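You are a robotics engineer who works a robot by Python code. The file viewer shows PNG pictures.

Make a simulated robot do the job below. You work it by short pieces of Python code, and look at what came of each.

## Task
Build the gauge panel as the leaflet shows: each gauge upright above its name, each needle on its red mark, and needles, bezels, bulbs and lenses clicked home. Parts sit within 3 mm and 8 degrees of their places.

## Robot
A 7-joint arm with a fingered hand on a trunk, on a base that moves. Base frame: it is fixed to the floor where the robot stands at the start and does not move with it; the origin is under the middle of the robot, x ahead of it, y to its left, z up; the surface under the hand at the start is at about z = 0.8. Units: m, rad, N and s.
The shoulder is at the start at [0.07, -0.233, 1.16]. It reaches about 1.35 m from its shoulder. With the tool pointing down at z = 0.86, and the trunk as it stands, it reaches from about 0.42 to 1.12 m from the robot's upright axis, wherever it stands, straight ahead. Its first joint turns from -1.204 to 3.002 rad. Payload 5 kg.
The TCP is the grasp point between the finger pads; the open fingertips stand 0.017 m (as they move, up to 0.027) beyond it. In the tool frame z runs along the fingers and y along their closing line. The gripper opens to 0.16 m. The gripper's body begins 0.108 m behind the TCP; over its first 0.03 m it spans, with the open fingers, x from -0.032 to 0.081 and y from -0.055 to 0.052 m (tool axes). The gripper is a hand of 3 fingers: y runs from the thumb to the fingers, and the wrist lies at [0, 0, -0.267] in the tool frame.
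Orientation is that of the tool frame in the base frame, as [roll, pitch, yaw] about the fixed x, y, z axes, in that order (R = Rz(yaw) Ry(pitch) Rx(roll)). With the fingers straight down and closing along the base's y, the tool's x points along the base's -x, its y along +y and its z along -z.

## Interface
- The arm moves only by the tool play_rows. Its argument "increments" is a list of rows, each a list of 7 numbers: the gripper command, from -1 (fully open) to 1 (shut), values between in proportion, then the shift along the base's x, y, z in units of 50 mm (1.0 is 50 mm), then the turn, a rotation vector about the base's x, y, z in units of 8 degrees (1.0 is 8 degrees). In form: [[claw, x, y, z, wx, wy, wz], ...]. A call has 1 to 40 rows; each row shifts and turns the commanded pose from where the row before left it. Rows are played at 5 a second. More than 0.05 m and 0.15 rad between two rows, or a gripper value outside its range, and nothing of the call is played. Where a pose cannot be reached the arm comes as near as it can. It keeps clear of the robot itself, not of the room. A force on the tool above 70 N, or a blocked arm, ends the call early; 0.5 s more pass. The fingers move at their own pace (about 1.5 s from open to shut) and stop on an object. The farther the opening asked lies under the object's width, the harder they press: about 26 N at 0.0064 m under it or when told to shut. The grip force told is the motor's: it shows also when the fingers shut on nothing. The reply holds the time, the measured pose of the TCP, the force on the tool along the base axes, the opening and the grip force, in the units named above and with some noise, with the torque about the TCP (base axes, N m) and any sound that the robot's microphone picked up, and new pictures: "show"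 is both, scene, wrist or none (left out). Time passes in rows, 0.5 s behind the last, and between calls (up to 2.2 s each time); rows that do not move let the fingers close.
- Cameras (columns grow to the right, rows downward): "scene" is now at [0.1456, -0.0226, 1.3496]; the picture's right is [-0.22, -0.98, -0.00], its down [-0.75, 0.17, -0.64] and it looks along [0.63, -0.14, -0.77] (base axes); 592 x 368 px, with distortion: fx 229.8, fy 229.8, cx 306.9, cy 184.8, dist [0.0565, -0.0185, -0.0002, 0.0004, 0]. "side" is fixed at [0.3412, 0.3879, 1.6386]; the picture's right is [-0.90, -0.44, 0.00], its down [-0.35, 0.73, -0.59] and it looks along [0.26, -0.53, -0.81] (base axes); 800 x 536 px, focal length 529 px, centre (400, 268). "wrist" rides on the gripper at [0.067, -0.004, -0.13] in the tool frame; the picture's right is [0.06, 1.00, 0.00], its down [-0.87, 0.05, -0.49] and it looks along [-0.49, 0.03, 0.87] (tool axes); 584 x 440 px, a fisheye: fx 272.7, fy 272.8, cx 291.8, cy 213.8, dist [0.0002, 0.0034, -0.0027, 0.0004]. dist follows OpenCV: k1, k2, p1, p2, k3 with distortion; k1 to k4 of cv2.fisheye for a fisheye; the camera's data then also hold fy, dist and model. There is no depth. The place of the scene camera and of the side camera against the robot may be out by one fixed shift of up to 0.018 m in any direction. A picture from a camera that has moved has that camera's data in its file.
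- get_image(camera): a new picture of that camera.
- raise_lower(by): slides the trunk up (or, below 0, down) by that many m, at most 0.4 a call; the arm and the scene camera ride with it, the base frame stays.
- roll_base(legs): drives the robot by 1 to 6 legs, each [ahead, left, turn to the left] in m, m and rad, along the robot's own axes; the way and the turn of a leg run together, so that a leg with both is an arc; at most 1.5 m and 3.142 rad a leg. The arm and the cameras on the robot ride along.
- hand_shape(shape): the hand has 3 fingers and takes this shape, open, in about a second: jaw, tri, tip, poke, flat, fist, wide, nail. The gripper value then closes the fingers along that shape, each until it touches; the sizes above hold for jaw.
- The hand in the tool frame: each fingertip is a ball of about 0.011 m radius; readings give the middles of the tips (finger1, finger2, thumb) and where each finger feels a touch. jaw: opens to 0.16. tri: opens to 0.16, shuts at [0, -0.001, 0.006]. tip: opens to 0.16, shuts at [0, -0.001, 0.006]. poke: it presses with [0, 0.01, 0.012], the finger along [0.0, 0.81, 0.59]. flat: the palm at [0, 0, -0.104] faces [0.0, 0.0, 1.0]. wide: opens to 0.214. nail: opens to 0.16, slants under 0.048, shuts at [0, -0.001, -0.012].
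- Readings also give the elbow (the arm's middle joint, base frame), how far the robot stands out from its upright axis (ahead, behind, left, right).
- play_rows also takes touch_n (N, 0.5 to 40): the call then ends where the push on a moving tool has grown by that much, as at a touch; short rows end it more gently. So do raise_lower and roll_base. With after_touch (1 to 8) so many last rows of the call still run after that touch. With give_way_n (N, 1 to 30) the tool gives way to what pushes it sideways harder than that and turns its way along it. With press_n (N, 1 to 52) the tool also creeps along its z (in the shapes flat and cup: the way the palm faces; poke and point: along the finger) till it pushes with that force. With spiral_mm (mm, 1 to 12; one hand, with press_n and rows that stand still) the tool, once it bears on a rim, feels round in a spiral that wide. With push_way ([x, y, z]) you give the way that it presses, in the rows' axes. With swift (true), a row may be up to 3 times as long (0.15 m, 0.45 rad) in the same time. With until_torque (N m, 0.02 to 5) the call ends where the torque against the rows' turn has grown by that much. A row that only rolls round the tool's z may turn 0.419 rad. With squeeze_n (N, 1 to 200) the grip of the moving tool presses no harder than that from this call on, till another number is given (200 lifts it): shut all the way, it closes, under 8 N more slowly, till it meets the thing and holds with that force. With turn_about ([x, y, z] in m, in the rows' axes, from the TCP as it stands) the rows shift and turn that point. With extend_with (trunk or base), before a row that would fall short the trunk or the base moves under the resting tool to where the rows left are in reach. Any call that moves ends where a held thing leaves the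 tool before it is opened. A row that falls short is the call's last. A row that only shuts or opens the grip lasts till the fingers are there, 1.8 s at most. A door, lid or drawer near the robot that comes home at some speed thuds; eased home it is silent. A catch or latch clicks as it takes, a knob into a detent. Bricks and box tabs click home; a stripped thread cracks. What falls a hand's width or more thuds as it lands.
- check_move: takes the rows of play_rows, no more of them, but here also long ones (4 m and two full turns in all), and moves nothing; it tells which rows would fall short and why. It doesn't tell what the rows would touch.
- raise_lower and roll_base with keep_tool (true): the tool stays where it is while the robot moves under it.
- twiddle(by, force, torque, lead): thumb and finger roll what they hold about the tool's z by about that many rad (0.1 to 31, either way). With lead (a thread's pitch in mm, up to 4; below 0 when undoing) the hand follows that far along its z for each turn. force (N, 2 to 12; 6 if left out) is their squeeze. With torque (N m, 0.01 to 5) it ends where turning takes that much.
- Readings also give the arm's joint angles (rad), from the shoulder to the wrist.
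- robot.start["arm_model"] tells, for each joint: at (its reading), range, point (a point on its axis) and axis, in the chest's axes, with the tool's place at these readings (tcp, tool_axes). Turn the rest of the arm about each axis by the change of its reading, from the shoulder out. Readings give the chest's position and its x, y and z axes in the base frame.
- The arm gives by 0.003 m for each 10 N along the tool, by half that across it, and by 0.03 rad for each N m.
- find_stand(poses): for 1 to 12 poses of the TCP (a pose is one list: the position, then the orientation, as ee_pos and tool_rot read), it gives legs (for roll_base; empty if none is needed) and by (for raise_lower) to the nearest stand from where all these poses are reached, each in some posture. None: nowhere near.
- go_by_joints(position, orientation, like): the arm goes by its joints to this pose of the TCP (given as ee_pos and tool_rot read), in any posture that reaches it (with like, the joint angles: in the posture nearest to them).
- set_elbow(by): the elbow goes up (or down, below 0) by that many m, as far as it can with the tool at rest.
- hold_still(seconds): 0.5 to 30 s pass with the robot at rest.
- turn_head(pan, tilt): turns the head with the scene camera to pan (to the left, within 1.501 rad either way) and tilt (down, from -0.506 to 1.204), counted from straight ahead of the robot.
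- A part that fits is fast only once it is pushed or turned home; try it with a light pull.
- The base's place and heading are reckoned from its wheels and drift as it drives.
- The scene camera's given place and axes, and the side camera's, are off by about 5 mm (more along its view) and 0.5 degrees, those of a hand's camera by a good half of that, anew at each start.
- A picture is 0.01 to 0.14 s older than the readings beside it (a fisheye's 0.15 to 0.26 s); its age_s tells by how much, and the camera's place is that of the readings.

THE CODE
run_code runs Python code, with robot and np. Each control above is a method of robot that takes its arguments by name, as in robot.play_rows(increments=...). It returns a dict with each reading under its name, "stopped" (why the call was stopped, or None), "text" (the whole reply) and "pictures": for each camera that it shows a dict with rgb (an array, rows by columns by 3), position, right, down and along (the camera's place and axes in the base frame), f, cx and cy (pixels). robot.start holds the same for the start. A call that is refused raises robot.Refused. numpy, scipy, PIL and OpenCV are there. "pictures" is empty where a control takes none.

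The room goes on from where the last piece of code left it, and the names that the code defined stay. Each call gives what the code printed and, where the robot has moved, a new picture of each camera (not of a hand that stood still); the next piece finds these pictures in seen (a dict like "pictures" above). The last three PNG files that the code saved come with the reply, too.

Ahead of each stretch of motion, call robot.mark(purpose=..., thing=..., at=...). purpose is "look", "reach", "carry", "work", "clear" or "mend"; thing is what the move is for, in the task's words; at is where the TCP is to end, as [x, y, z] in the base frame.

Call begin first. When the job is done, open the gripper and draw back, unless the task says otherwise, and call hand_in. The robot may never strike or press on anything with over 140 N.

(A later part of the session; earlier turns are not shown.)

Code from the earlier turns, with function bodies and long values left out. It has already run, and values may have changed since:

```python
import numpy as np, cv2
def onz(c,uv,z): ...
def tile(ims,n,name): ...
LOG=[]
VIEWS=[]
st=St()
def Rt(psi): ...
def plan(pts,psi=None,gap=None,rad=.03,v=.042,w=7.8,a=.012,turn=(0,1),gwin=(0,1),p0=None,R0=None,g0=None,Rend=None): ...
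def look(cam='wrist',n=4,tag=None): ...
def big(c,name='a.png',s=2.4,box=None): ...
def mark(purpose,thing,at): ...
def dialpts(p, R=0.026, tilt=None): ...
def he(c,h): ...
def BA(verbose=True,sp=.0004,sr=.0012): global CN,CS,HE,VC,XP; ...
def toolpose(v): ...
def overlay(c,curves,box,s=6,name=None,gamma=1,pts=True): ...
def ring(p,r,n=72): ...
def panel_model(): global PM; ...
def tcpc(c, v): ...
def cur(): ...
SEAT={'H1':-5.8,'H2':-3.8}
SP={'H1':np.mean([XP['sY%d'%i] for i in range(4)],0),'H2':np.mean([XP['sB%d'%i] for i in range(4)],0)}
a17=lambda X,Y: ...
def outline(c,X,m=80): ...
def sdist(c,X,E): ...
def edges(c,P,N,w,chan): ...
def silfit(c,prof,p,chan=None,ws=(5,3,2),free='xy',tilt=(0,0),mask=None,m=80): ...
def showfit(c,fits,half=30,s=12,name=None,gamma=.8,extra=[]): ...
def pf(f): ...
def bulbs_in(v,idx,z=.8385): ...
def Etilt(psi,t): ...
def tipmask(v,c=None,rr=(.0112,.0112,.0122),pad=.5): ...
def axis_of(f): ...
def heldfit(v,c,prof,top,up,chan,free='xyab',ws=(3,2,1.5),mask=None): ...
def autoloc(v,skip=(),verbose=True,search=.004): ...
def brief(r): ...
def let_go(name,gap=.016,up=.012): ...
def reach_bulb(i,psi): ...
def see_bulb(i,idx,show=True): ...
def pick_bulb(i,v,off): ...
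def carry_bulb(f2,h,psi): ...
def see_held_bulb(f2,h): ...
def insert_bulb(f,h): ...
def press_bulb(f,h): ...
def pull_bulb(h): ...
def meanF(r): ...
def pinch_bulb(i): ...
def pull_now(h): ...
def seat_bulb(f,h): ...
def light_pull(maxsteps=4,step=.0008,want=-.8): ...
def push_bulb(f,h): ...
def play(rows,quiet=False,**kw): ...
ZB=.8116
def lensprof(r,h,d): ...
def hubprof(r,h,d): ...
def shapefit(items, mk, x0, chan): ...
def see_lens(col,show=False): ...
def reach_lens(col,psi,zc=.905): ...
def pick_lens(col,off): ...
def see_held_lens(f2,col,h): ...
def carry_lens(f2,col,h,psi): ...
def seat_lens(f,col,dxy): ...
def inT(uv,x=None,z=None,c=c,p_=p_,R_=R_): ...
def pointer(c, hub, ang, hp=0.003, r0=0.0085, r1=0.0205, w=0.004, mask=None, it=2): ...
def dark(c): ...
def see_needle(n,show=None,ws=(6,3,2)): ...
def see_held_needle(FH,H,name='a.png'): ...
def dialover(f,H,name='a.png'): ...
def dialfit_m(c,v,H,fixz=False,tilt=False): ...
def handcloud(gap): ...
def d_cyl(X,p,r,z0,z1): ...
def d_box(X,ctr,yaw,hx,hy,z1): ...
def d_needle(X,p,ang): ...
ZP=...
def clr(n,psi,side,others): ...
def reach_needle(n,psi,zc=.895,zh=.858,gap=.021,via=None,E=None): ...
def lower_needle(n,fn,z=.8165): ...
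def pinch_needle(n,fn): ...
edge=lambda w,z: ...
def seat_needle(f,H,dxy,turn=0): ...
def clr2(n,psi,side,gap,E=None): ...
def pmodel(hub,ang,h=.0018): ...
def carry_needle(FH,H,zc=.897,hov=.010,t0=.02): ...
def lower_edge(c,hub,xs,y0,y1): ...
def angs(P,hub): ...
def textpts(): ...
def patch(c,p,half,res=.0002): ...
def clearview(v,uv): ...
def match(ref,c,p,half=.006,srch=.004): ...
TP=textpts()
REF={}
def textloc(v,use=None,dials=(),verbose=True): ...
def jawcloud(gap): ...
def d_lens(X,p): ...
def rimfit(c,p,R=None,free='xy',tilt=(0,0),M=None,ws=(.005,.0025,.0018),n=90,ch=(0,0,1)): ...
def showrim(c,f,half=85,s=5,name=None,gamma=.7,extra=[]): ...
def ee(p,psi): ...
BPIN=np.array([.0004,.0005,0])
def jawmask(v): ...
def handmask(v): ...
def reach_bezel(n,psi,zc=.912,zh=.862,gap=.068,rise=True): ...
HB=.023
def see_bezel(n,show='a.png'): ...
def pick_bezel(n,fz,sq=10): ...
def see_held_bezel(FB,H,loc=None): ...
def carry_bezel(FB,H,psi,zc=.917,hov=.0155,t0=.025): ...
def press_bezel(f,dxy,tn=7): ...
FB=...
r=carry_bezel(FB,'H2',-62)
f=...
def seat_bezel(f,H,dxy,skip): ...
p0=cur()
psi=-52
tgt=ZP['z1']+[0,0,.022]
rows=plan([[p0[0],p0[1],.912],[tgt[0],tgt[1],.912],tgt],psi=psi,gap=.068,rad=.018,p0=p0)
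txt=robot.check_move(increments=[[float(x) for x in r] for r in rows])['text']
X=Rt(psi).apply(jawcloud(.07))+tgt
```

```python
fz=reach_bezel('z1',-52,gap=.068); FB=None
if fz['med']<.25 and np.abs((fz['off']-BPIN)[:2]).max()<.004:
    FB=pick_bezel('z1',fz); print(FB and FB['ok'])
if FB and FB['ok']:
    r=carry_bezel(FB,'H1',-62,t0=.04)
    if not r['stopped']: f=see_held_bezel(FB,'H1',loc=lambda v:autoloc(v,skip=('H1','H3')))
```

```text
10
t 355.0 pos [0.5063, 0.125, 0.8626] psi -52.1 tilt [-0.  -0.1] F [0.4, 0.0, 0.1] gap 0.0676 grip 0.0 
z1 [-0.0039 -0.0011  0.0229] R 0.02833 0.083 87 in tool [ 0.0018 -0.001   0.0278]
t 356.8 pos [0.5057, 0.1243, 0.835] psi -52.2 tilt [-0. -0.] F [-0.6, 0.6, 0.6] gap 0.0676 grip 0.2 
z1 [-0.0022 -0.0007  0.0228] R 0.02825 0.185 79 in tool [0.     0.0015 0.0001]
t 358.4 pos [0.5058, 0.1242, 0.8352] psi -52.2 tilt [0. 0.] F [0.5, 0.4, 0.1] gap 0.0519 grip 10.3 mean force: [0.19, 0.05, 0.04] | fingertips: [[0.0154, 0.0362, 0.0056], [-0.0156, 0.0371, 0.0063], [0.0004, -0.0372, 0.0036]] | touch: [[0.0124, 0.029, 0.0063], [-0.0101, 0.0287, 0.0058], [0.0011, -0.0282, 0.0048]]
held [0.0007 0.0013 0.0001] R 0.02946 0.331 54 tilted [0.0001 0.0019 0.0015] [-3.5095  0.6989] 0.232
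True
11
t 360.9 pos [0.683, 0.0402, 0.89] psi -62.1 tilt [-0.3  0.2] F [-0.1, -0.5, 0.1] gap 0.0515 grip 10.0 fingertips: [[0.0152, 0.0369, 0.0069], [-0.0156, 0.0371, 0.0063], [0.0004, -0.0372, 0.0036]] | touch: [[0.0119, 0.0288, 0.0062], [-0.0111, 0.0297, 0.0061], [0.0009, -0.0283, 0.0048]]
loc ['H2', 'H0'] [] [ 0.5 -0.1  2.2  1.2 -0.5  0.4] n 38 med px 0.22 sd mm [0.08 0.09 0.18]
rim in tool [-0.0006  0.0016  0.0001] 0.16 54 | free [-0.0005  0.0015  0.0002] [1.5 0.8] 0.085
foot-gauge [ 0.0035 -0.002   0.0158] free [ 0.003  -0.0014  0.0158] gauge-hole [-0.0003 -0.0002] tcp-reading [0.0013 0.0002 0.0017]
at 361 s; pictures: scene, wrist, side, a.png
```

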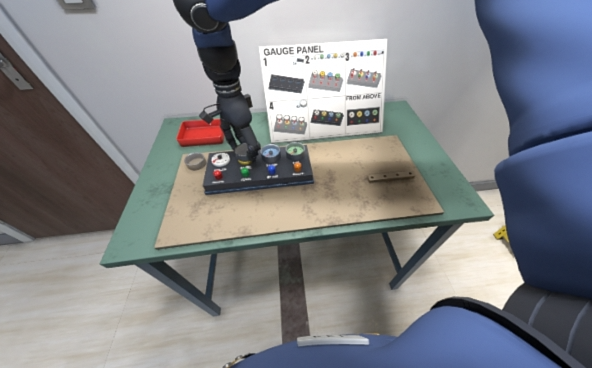

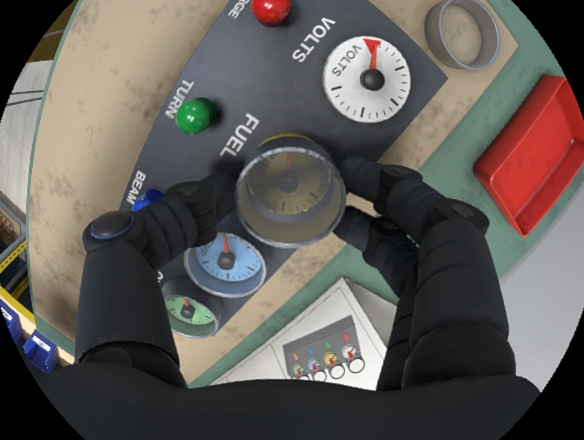

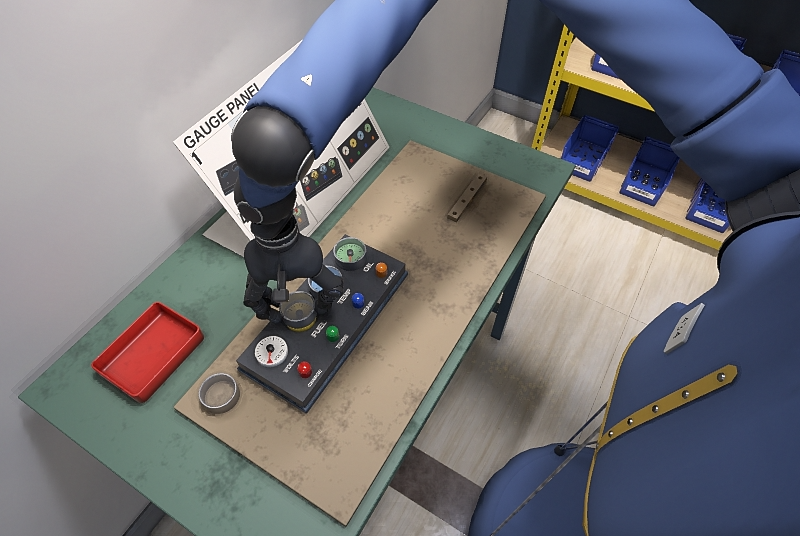

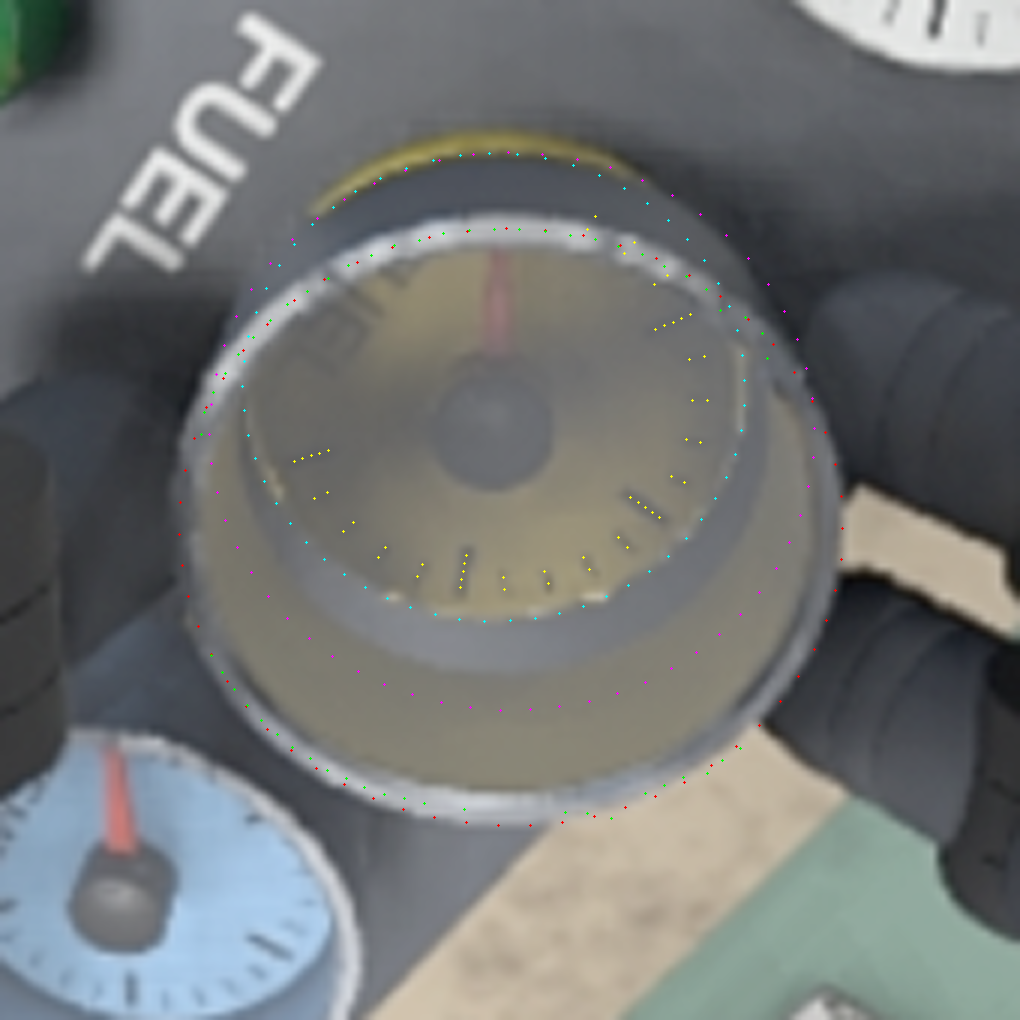

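```python
v=f['v']; c=f['c']; p,R=tcpc(c,v)
for RR in (.0284,.0287):
    g=rimfit(c,p+R@np.array([.0005,.001,0]),R=RR,free='xyz',M=handmask(v),ws=(.002,.0016,.0014)); print(RR,R.T@(g['p']-p),g['med'],g['n'],'foot-gauge',g['p']-[0,0,HB]-[*SP['H1'][:2],PM['z']])
g=rimfit(c,p+R@np.array([.0005,.001,0]),R=.0286,free='xy',M=handmask(v),ws=(.002,.0016,.0014)); print(R.T@(g['p']-p),g['med'],g['n'],'foot-gauge',g['p']-[0,0,HB]-[*SP['H1'][:2],PM['z']])
showrim(c,g,name='a.png',s=6)
```

```text
0.0284 [ 0.0006  0.0011 -0.0005] 0.173 54 foot-gauge [ 0.0024 -0.0012  0.0165]
0.0287 [ 0.0007  0.0013 -0.0019] 0.093 56 foot-gauge [ 0.0026 -0.001   0.0178]
[ 0.0003  0.0011 -0.    ] 0.211 55 foot-gauge [ 0.0026 -0.0015  0.016 ]
at 361 s; pictures: a.png
```

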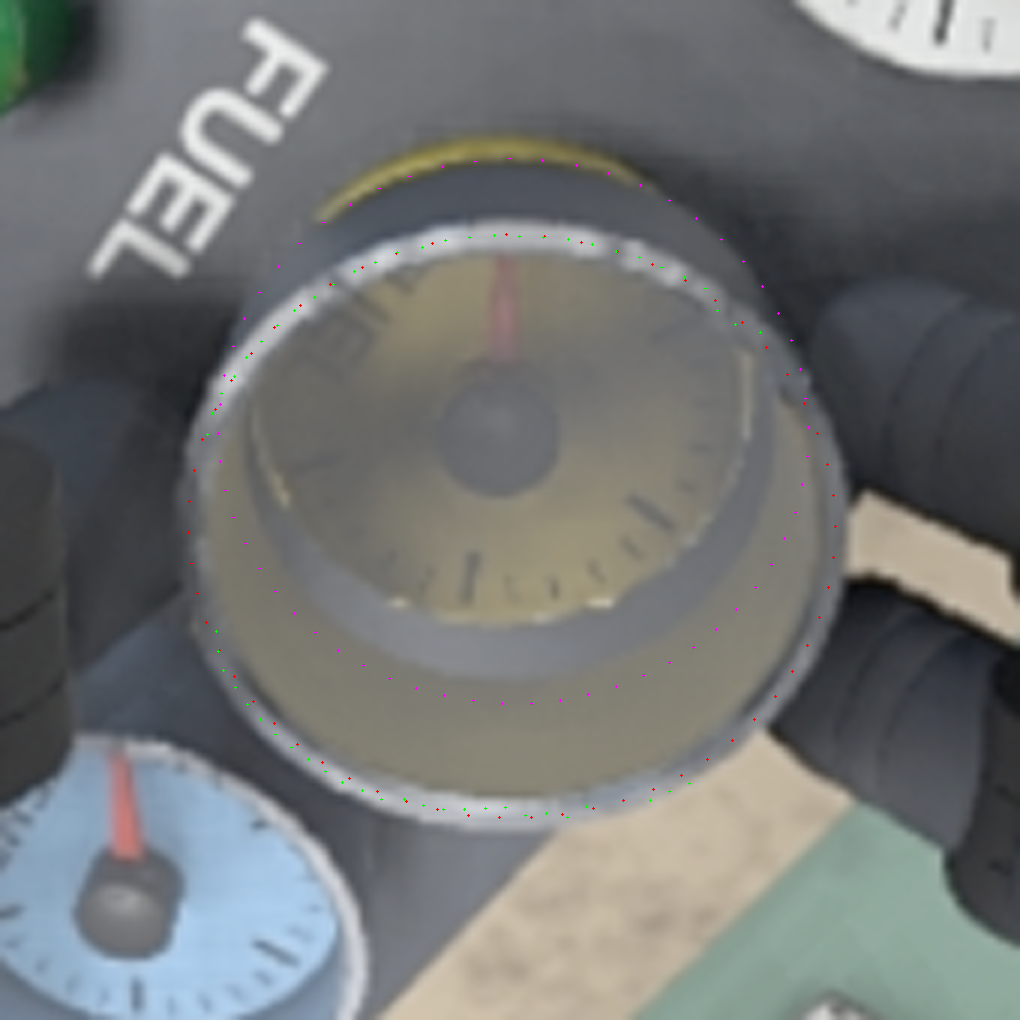

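```python
FB['R']=.0285; FB['off']=np.array([.0004,.0011,-.0001])
mark('work','bezel',cur()+[-.0025,.0013,-.0155])
r=play([[1,-.0024*k/.05,.0013*k/.05,-.0025*k/.05,0,0,0] for k in (.6,.4)],touch_n=3)
f=see_held_bezel(FB,'H1',loc=lambda v:autoloc(v,skip=('H1','H3')))
```

```text
t 361.6 pos [0.6817, 0.0408, 0.8878] psi -62.1 tilt [-0.2  0.3] F [0.0, 0.5, -0.4] gap 0.0515 grip 10.0 fingertips: [[0.0152, 0.0369, 0.0069], [-0.0156, 0.0371, 0.0063], [0.0004, -0.0372, 0.0036]] | touch: [[0.012, 0.0288, 0.0057], [-0.011, 0.0286, 0.0061], [0.0014, -0.0275, 0.0053]]
loc ['H2', 'H0'] [] [ 0.8  0.   0.9  1.2 -0.6  0.3] n 38 med px 0.27 sd mm [0.08 0.08 0.18]
rim in tool [ 0.0004  0.001  -0.0001] 0.178 52 | free [ 0.0008  0.001  -0.0011] [-0.9  2.8] 0.103
foot-gauge [0.0007 0.0001 0.0124] free [-0.0006  0.0001  0.0134] gauge-hole [-0.0003 -0.0002] tcp-reading [0.0013 0.0006 0.0003]
at 362 s; pictures: scene, wrist, side, a.png
```

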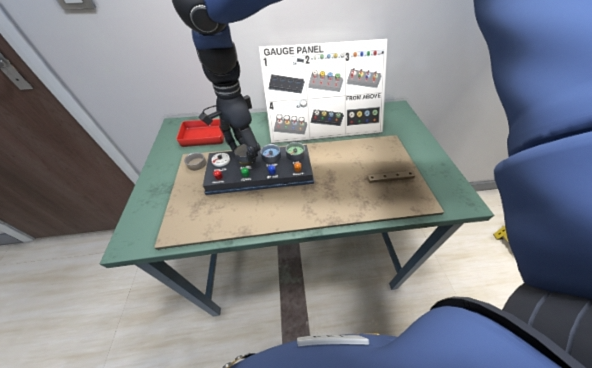

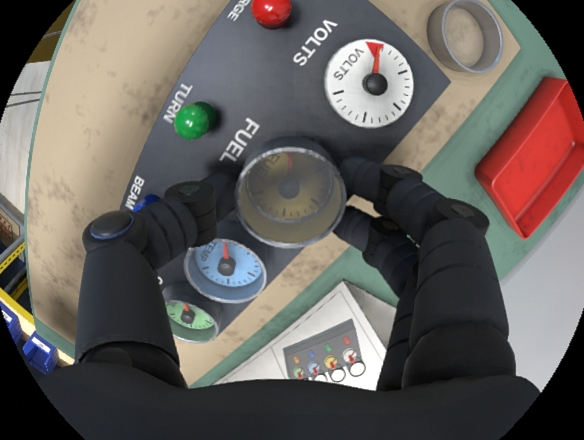

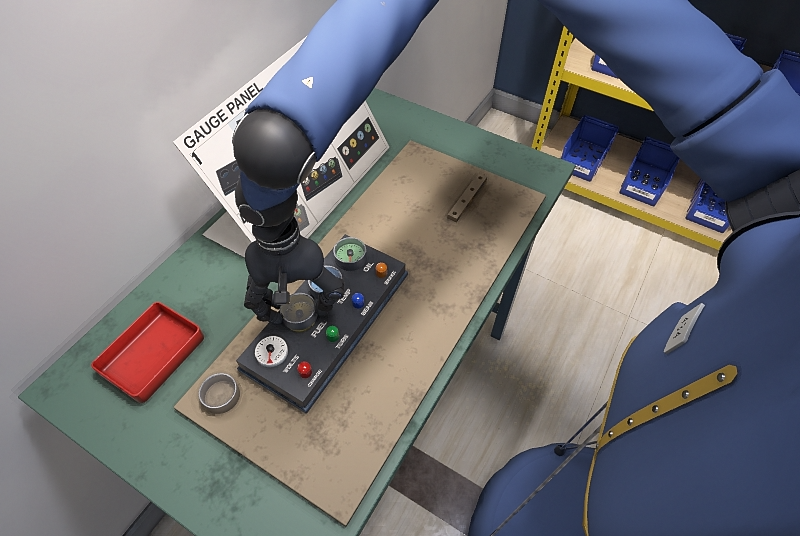

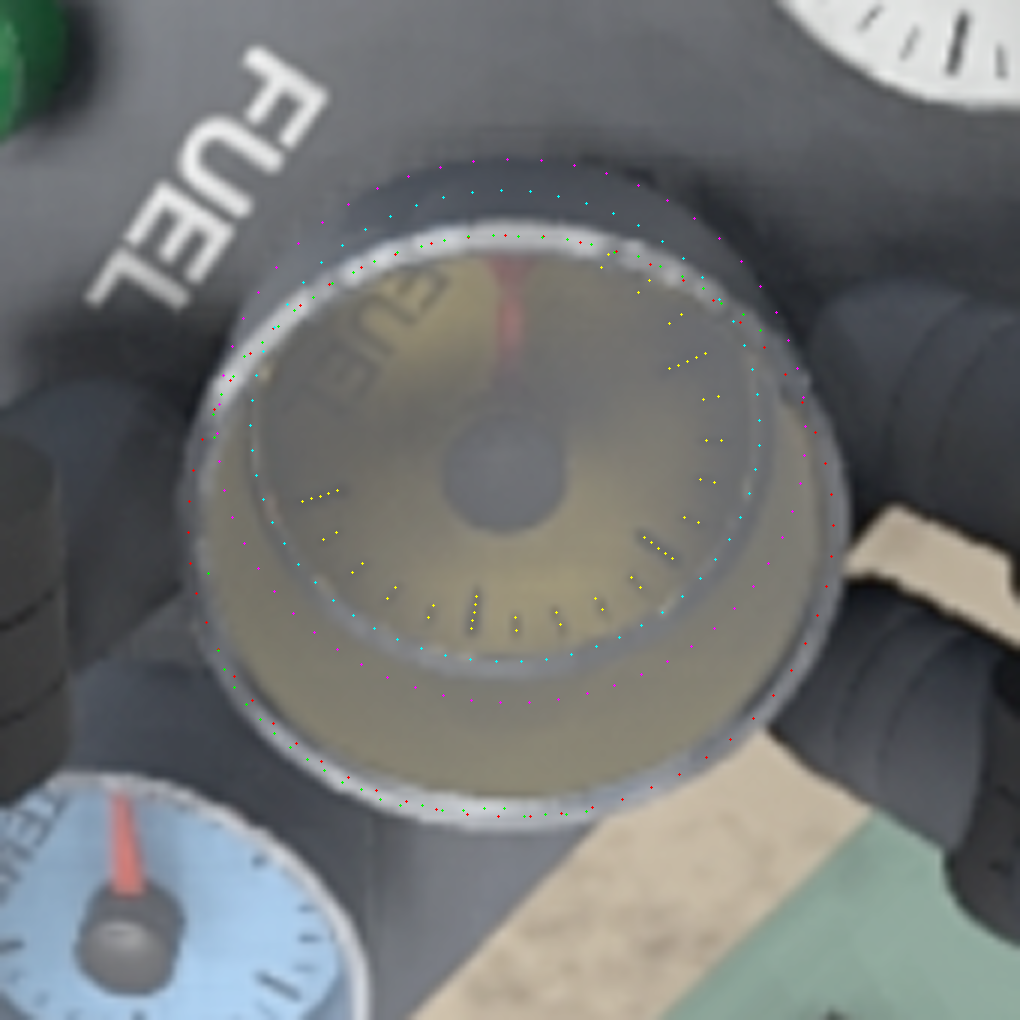

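```python
f['d'][2]+=.0004
ok=seat_bezel(f,'H1',(-.0004,-.0001),('H1','H3'))
```

```text
t 364.1 pos [0.6805, 0.0425, 0.8763] psi -62.1 tilt [-0.   0.3] F [0.3, -1.0, 2.0] gap 0.0516 grip 10.8 mean force: [2.9, -1.93, 4.86] | fingertips: [[0.0152, 0.0369, 0.0069], [-0.0156, 0.0371, 0.0063], [-0.0001, -0.0363, 0.0049]] | touch: [[0.0123, 0.029, 0.0068], [-0.0109, 0.0284, 0.0055], [0.0013, -0.0279, 0.0046]] | heard: snap | stopped in row 10: the force on the tool changed by as much as was asked; the commanded pose now lies on the r
pull 0 [-0.23 -1.76 -1.13] 0.8767 10.0 []
holds True
loc ['H2', 'H0'] [] [  0.8   3.6  -2.7 -25.5   1.1   0.7] n 35 med px 0.64 sd mm [0.17 0.12 0.3 ]
[-0.0006  0.0011  0.0292] 0.156 80
H1 d [-0.0006 -0.0001  0.0029] up -5.6 (-5.8) tilt [-0. -0.] n 18 rms 0.67
at 367 s; pictures: scene, wrist, side, a.png
```

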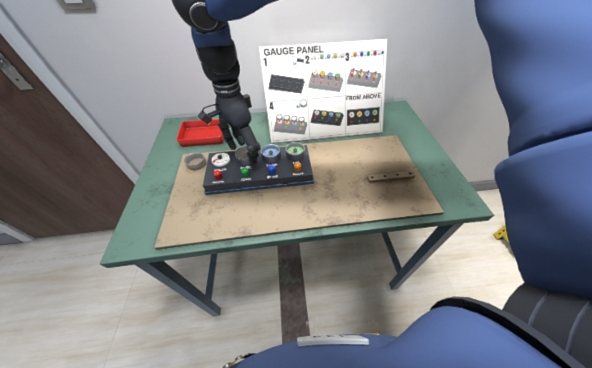

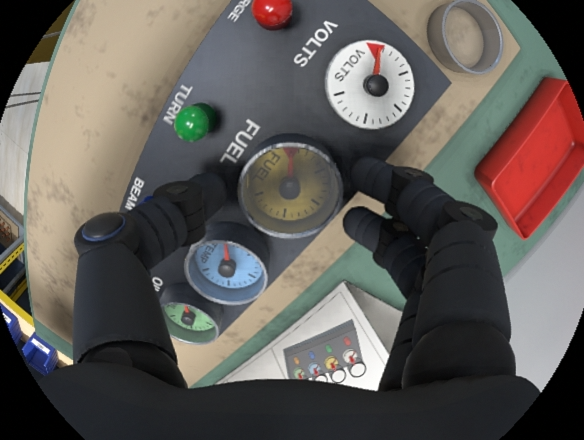

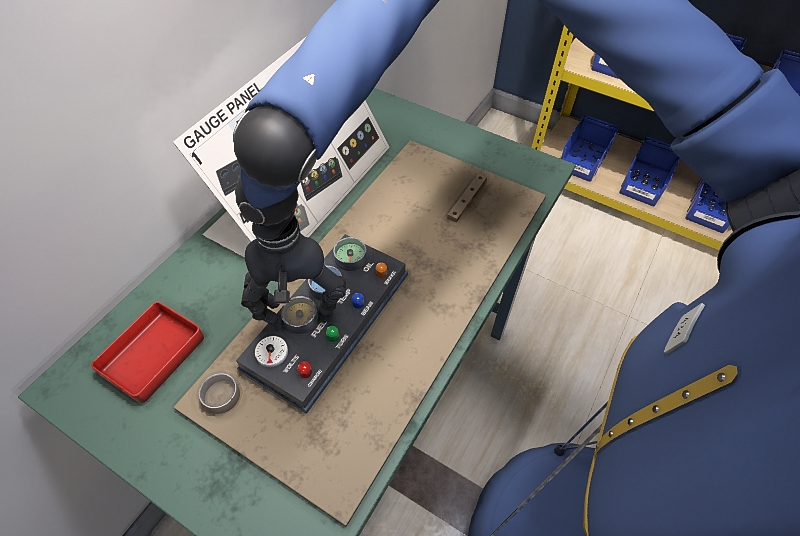

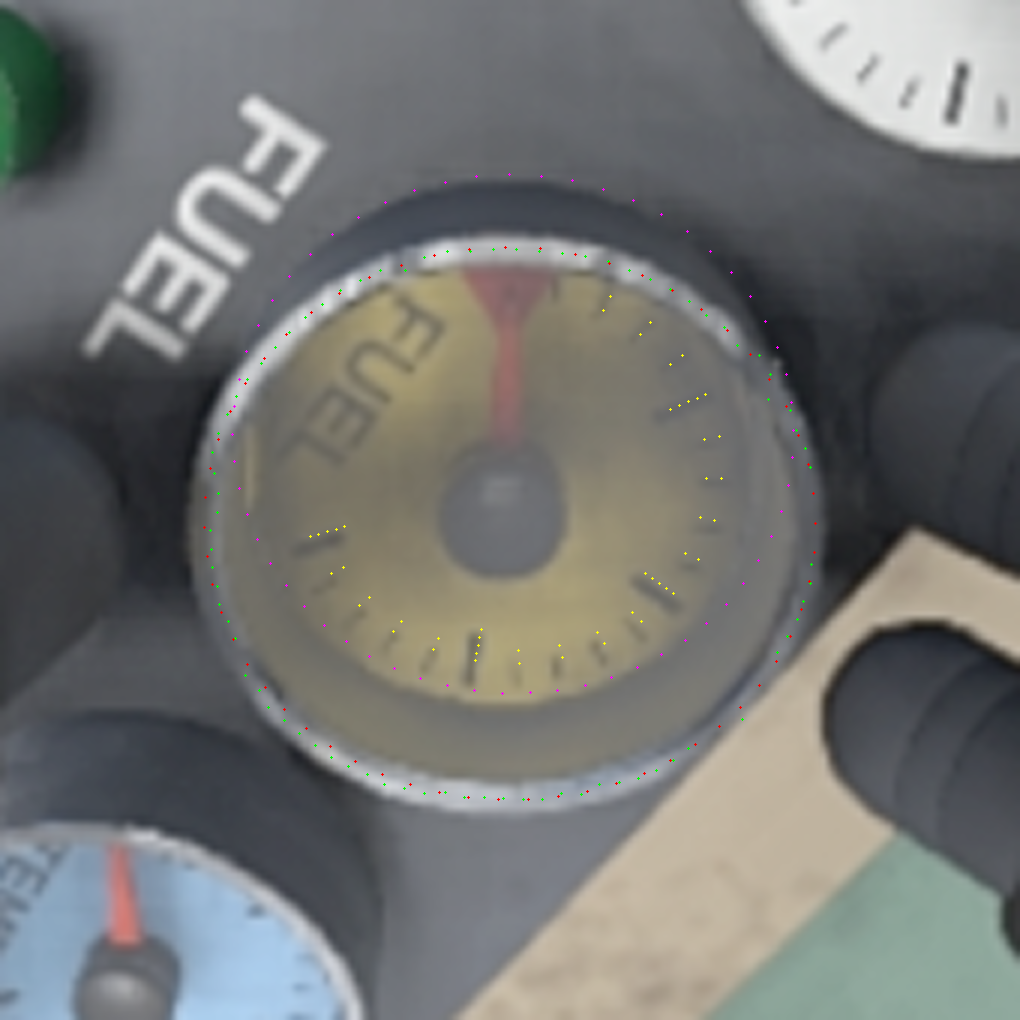

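```python
v=look(n=8,tag='bezsetH1')
# fresh text references from the well-located picture above TEMP and above FUEL
for key,t,sk in (('1','bezsetH2',('H2','H3')),('0','bezH1',('H1','H3'))):
    vv=[x for x in VIEWS if x['tag']==t][0]; c_=autoloc(vv,skip=sk)
    for k,p in TP.items():
        if k[1]==key and k[0]=='N':
            P,uv=patch(c_,p,.006)
            if clearview(vv,uv): REF[k]=P; print('ref',k)
for use in (None,):
    c=textloc(v,use=[k for k in REF if k[1] in '01'],dials=('H0',))
    for H in ('H1','H2'):
        fs=rimfit(c,PM[H]+[0,0,HB+.002],R=.0285,free='xyz',M=handmask(v)); print(H,'rim',fs['p']-PM[H],fs['med'],fs['n']); dialfit_m(c,v,H)
c0=autoloc(v,skip=('H1','H2','H3')); fs=rimfit(c0,PM['H1']+[0,0,HB+.002],R=.0285,free='xyz',M=handmask(v)); print(fs['p']-PM['H1'])
ex=[(dialpts(np.array([*SP[H],SEAT[H]]),.0259)[0],(255,255,0)) for H in SP]+[(ring(PM[H]+[0,0,.0248],.0285,60),(255,0,0)) for H in ('H1','H2','H3')]+[(ring(PM[H]+[0,0,.0018],.0297,60),(255,0,255)) for H in ('H1','H2','H3')]
overlay(c,ex,(150,20,430,350),4,'a.png',.7)
```

```text
loc ['H1', 'H0'] [] [-0.4 -0.6  1.5 -0.4 -0.7 -1.2] n 32 med px 0.21 sd mm [0.18 0.08 0.46]
ref N1-1
ref N1+1
loc ['H2', 'H0'] [] [ 0.5 -0.1  2.2  1.2 -0.5  0.4] n 38 med px 0.22 sd mm [0.08 0.09 0.18]
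ref N0-1
ref N0+1
textloc ['N1-1', 'L1-1', 'N1+1', 'L1+1', 'N0+1', 'N0-1', 'H0.0', 'H0.1', 'H0.2', 'H0.3', 'H0.4', 'H0.5', 'H0.6', 'H0.7', 'H0.8', 'H0.9', 'H0.10', 'H0.11', 'H0.12', 'H0.13', 'H0.14', 'H0.15', 'H0.16', 'H0.17', 'H0.18'] [ 1.1 -0.1 -5.   0.7  0.1 -2.7] px [0.56 0.22 0.56 0.33 0.38 0.31 0.16 0.21 0.31 0.24 0.15 0.04 0.38 0.18 0.13 0.08 0.1  0.11 0.18 0.24 0.14 0.2  0.2  0.17 0.02] sd mm [0.14 0.11 0.25]
H1 rim [-0.0003  0.0007  0.0253] 0.277 81
H1 d [-0.0001  0.     -0.0014] up -6.2 (-5.8) tilt [-0. -0.] n 17 rms 0.54
H2 rim [-0.0003  0.0004  0.0246] 0.195 69
H2 d [-0.0014  0.001   0.0015] up -2.3 (-3.9) tilt [ 0. -0.] n 19 rms 0.84
loc ['H0'] [] [ 0.9 -0.1 -4.4  0.3 -0.2 -2.1] n 19 med px 0.15 sd mm [0.25 0.1  0.57]
[-0.0005  0.0006  0.0261]
at 367 s; pictures: a.png
```

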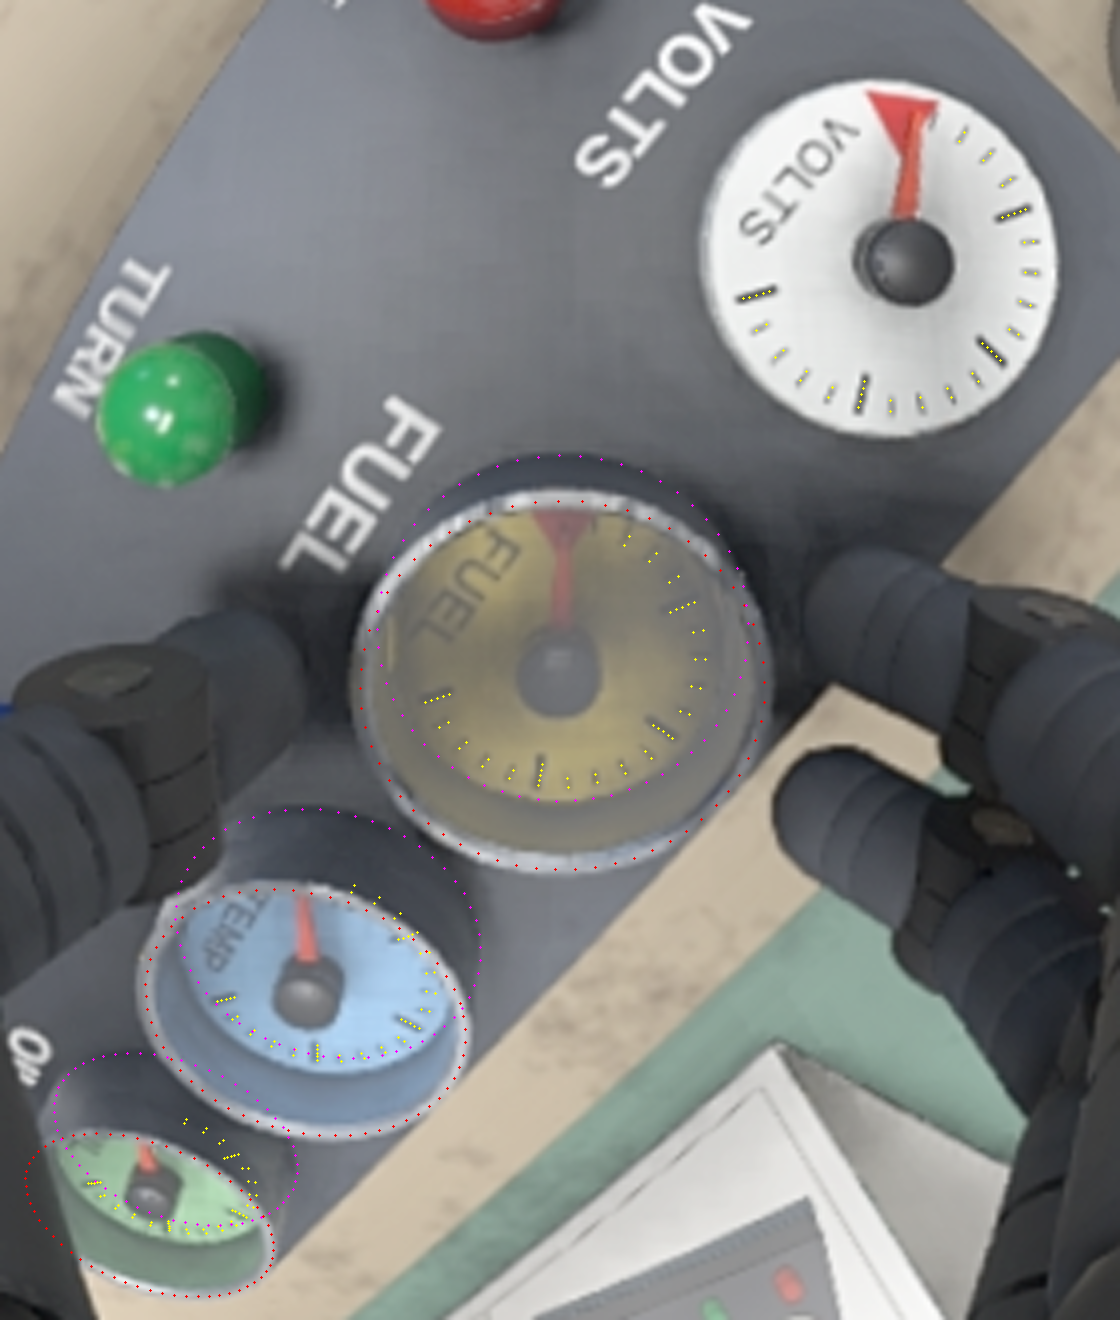

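```python
print(st.r['ee_pos'],cur(),toolpose(v)[0],tcpc(c,v)[0])
for rows,kw,r in LOG[-4:]: print(r['ee_pos'],r['wrist_force'],r['finger_gap'],r['stopped'],[l for l in r['text'].split('\n') if l.startswith(('chest pos','joint ang','heard','touch','trunk'))])
for t in ('bezH1','bezsetH2','bezsetH3'):
    vv=[x for x in VIEWS if x['tag']==t][-1]; print(t,vv['r']['ee_pos'],toolpose(vv)[0])
```

```text
[0.6813, 0.0418, 0.8914] [0.6815 0.0422 0.8916] [0.6817 0.0425 0.8918] [0.6827 0.0424 0.8867]
[0.6817, 0.0408, 0.8878] [0.0, 0.5, -0.4] 0.0515 None ['touch: [[0.012, 0.0288, 0.0057], [-0.011, 0.0286, 0.0061], [0.0014, -0.0275, 0.0053]]', 'joint angles: [2.059, 0.262, -2.009, 1.904, -1.131, 0.347, 2.7]', 'trunk travel left (down, up): [-0.548, 0.392]', 'chest position: [0.0054, -0.0029, 1.1585]']
[0.6805, 0.0425, 0.8763] [0.3, -1.0, 2.0] 0.0516 stopped in row 10: the force on the tool changed by as much as was asked; the commanded pose now lies on the row's line, as far along as the tool got ['touch: [[0.0123, 0.029, 0.0068], [-0.0109, 0.0284, 0.0055], [0.0013, -0.0279, 0.0046]]', 'joint angles: [2.044, 0.264, -2.011, 1.908, -1.127, 0.325, 2.702]', 'trunk travel left (down, up): [-0.548, 0.392]', 'chest position: [0.0053, -0.0031, 1.1585]', 'heard: snap']
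[0.6806, 0.0425, 0.8767] [-0.2, -1.6, -2.4] 0.0515 None ['touch: [[0.0117, 0.0295, 0.0075], [-0.0101, 0.0289, 0.0055], [0.002, -0.0283, 0.0038]]', 'joint angles: [2.044, 0.264, -2.011, 1.908, -1.127, 0.326, 2.702]', 'trunk travel left (down, up): [-0.548, 0.392]', 'chest position: [0.0054, -0.0031, 1.1585]']
[0.6813, 0.0418, 0.8914] [-1.0, 0.7, -0.7] 0.0663 None ['joint angles: [2.058, 0.267, -1.998, 1.908, -1.14, 0.346, 2.7]', 'trunk travel left (down, up): [-0.548, 0.392]', 'chest position: [0.0051, -0.0029, 1.1586]']
bezH1 [0.6817, 0.0408, 0.8878] [0.6827 0.0418 0.8865]
bezsetH2 [0.6744, -0.0324, 0.8888] [ 0.6769 -0.0324  0.8872]
bezsetH3 [0.6676, -0.1091, 0.8887] [ 0.6679 -0.11    0.8897]
at 367 s; pictures: none, as the robot has not moved
```

```python
va=[x for x in VIEWS if x['tag']=='bezH1'][-1]
ca=autoloc(va,skip=('H1','H2','H3')); cb=autoloc(v,skip=('H1','H2','H3'))
print('cam before',ca['position'],he(va,HE)['position'],'now',cb['position'],he(v,HE)['position'])
for vv,cc in ((va,ca),(v,cb)):
    g=rimfit(cc,ZP['z0']+[0,0,HB],R=.0285,free='xyz',M=None); print('z0 rim',g['p'],g['med'],g['n'])
ps=[robot.get_image(camera='wrist') for i in range(5)]
print([p['pictures']['wrist']['position'] for p in ps]); print([p.get('ee_pos') for p in ps])
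s_=look('side',n=4,tag='s'); big(s_,'a.png',7,(230,230,380,380))
tile([va['rgb'],v['rgb'],np.clip(128+2*(va['rgb'].astype(int)-v['rgb']),0,255).astype(np.uint8)],2,'b.png')
```

```text
loc ['H0'] [] [ 0.7  0.2  1.3  0.8 -0.6 -2. ] n 19 med px 0.15 sd mm [0.24 0.09 0.57]
loc ['H0'] [] [ 0.9 -0.1 -4.4  0.3 -0.2 -2.1] n 19 med px 0.15 sd mm [0.25 0.1  0.57]
cam before [0.6518 0.0975 1.0163] [0.6511 0.0973 1.0151] now [0.6509 0.0977 1.016 ] [0.65   0.0978 1.0204]
z0 rim [0.7414 0.2083 0.8317] 0.135 78
z0 rim [0.7415 0.2083 0.8313] 0.134 80
[array([0.6471, 0.099 , 1.0217]), array([0.6471, 0.099 , 1.0217]), array([0.6471, 0.099 , 1.0217]), array([0.6471, 0.099 , 1.0217]), array([0.6471, 0.099 , 1.0217])]
[None, None, None, None, None]
at 367 s; pictures: a.png, b.png
```

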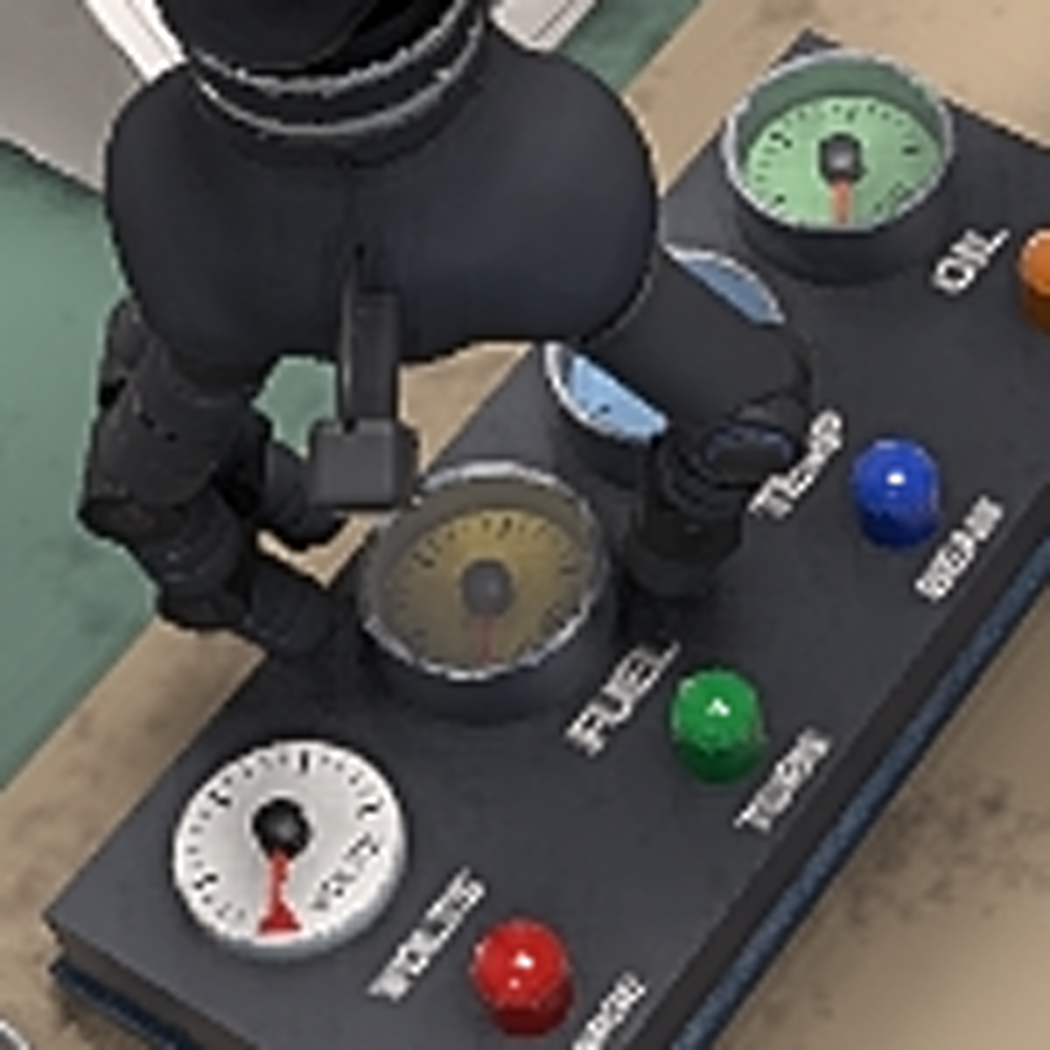

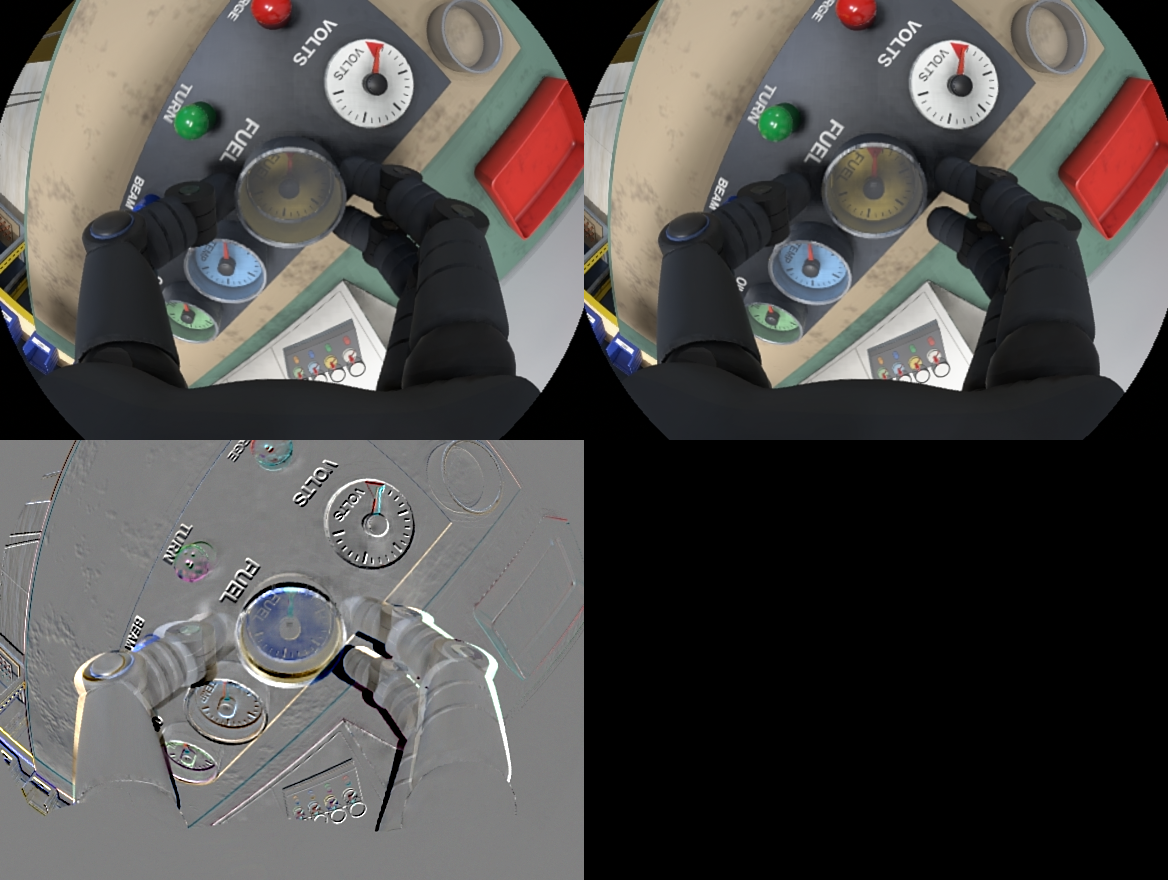

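```python
ZP['z0']=np.array([.7414,.208,ZB])
for z in (.825,.835): print(z,onz(CS,[(203,335),(137,401),(158,303),(92,365)],z).round(3), onz(cb,[(477,165),(525,238)],z).round(3))
tA,tB=onz(CS,[(203,335),(137,401)],.83)
def d_tray(X):
    e=(tB-tA)[:2]; L=np.linalg.norm(e); e/=L; n=np.array([e[1],-e[0]]); n*=np.sign(n[0]); ctr=(tA+tB)[:2]/2+n*.05
    return d_box(X,ctr,np.degrees(np.arctan2(n[1],n[0])),.052,L/2+.005,.836)
J=jawcloud(.069)
for psi in (-76,-72,-68,25,30,35,40,45,50):
    X=Rt(psi).apply(J-BPIN)+ZP['z0']+[0,0,.022]
    X2=Rt(psi).apply(J-BPIN)+PM['H0']+[0,0,.023]
    print(psi,'pick: panel %.0f plinth %.0f tray %.0f'%(1000*d_box(X,(.654,.008),-5.2,.0675,.1565,.8521).min(),1000*d_box(X,(.654,.008),-5.2,.0715,.1605,.826).min(),1000*d_tray(X).min()),'| place: lens %.0f nb %.0f'%(1000*min(d_lens(X2,PM[h]).min() for h in ('h0','h1')),1000*d_cyl(X2,PM['H1'],.0298,0,PM['z']+.025).min()))
p0=cur(); tgt=ZP['z0']+[0,0,.022]
for psi in (-73,42):
    rows=plan([[p0[0],p0[1],.912],[tgt[0],tgt[1],.912],tgt],psi=psi,gap=.068,rad=.018,p0=p0)
    print(psi,robot.check_move(increments=[[float(x) for x in r] for r in rows])['text'].split('\n')[0])
```

```text
0.825 [[0.83  0.134 0.825]
 [0.85  0.276 0.825]
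 [0.945 0.116 0.825]
 [0.962 0.26  0.825]] [[0.818 0.132 0.825]
 [0.955 0.12  0.825]]
0.835 [[0.824 0.137 0.835]
 [0.844 0.278 0.835]
 [0.937 0.12  0.835]
 [0.954 0.262 0.835]] [[0.809 0.13  0.835]
 [0.939 0.119 0.835]]
-76 pick: panel 15 plinth 18 tray 20 | place: lens 6 nb 32
-72 pick: panel 11 plinth 16 tray 20 | place: lens 9 nb 29
-68 pick: panel 7 plinth 13 tray 20 | place: lens 12 nb 25
25 pick: panel 14 plinth 11 tray 46 | place: lens 25 nb -0
30 pick: panel 17 plinth 15 tray 42 | place: lens 21 nb 2
35 pick: panel 21 plinth 19 tray 38 | place: lens 17 nb 7
40 pick: panel 25 plinth 23 tray 35 | place: lens 13 nb 11
45 pick: panel 28 plinth 26 tray 32 | place: lens 9 nb 16
50 pick: panel 32 plinth 30 tray 30 | place: lens 6 nb 20
-73 every row is in reach
42 every row is in reach
at 367 s; pictures: scene, wrist, side
```

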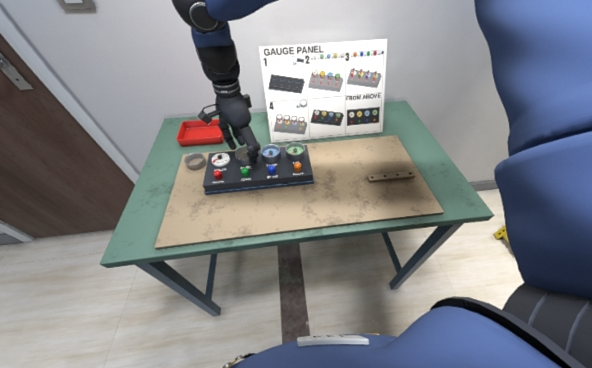

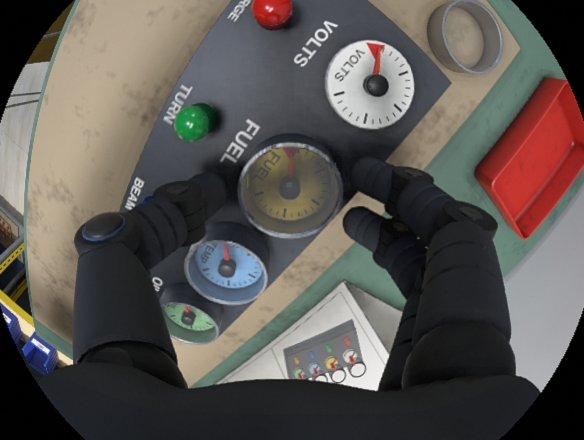

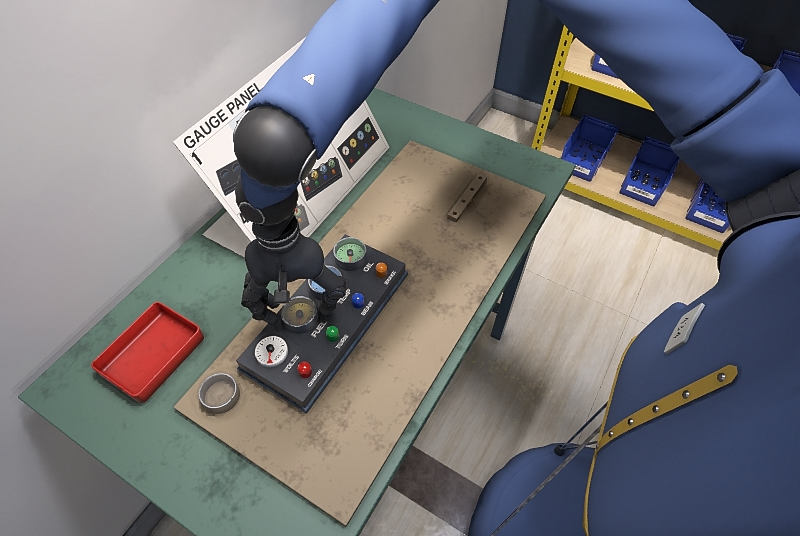

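```python
fz=reach_bezel('z0',-72,gap=.068); FB=None
if fz['med']<.25 and np.abs((fz['off']-BPIN)[:2]).max()<.004:
    FB=pick_bezel('z0',fz); print(FB and FB['ok'])
```

```text
9
t 369.0 pos [0.7406, 0.2081, 0.8615] psi -72.0 tilt [-0.3 -0.1] F [-0.3, 0.2, -0.2] gap 0.0663 grip 0.0 
z0 [-0.0027 -0.0014  0.0225] R 0.02857 0.155 88 in tool [ 0.0001 -0.002   0.0262]
t 370.8 pos [0.7386, 0.2065, 0.8345] psi -72.3 tilt [-0.2  0. ] F [-0.1, 0.4, 0.2] gap 0.0663 grip 0.0 
z0 [-0.0033 -0.0004  0.023 ] R 0.02910 0.225 72 in tool [ 0.0019  0.     -0.0001]
t 372.4 pos [0.7358, 0.208, 0.8347] psi -72.3 tilt [-0.2  0. ] F [0.0, 0.0, 0.9] gap 0.0513 grip 10.1 mean force: [-0.16, 0.35, -0.2] | fingertips: [[0.0151, 0.036, 0.0054], [-0.015, 0.0366, 0.0056], [0.0004, -0.0368, 0.0049]] | touch: [[0.0107, 0.029, 0.0059], [-0.0122, 0.0291, 0.0058], [-0.0011, -0.0283, 0.0047]]
held [-0.      0.0007 -0.0001] R 0.02951 0.236 47 tilted [-0.001   0.0005  0.002 ] [-2.3501 -1.5995] 0.169
True
at 372 s; pictures: scene, wrist, side, a.png
```

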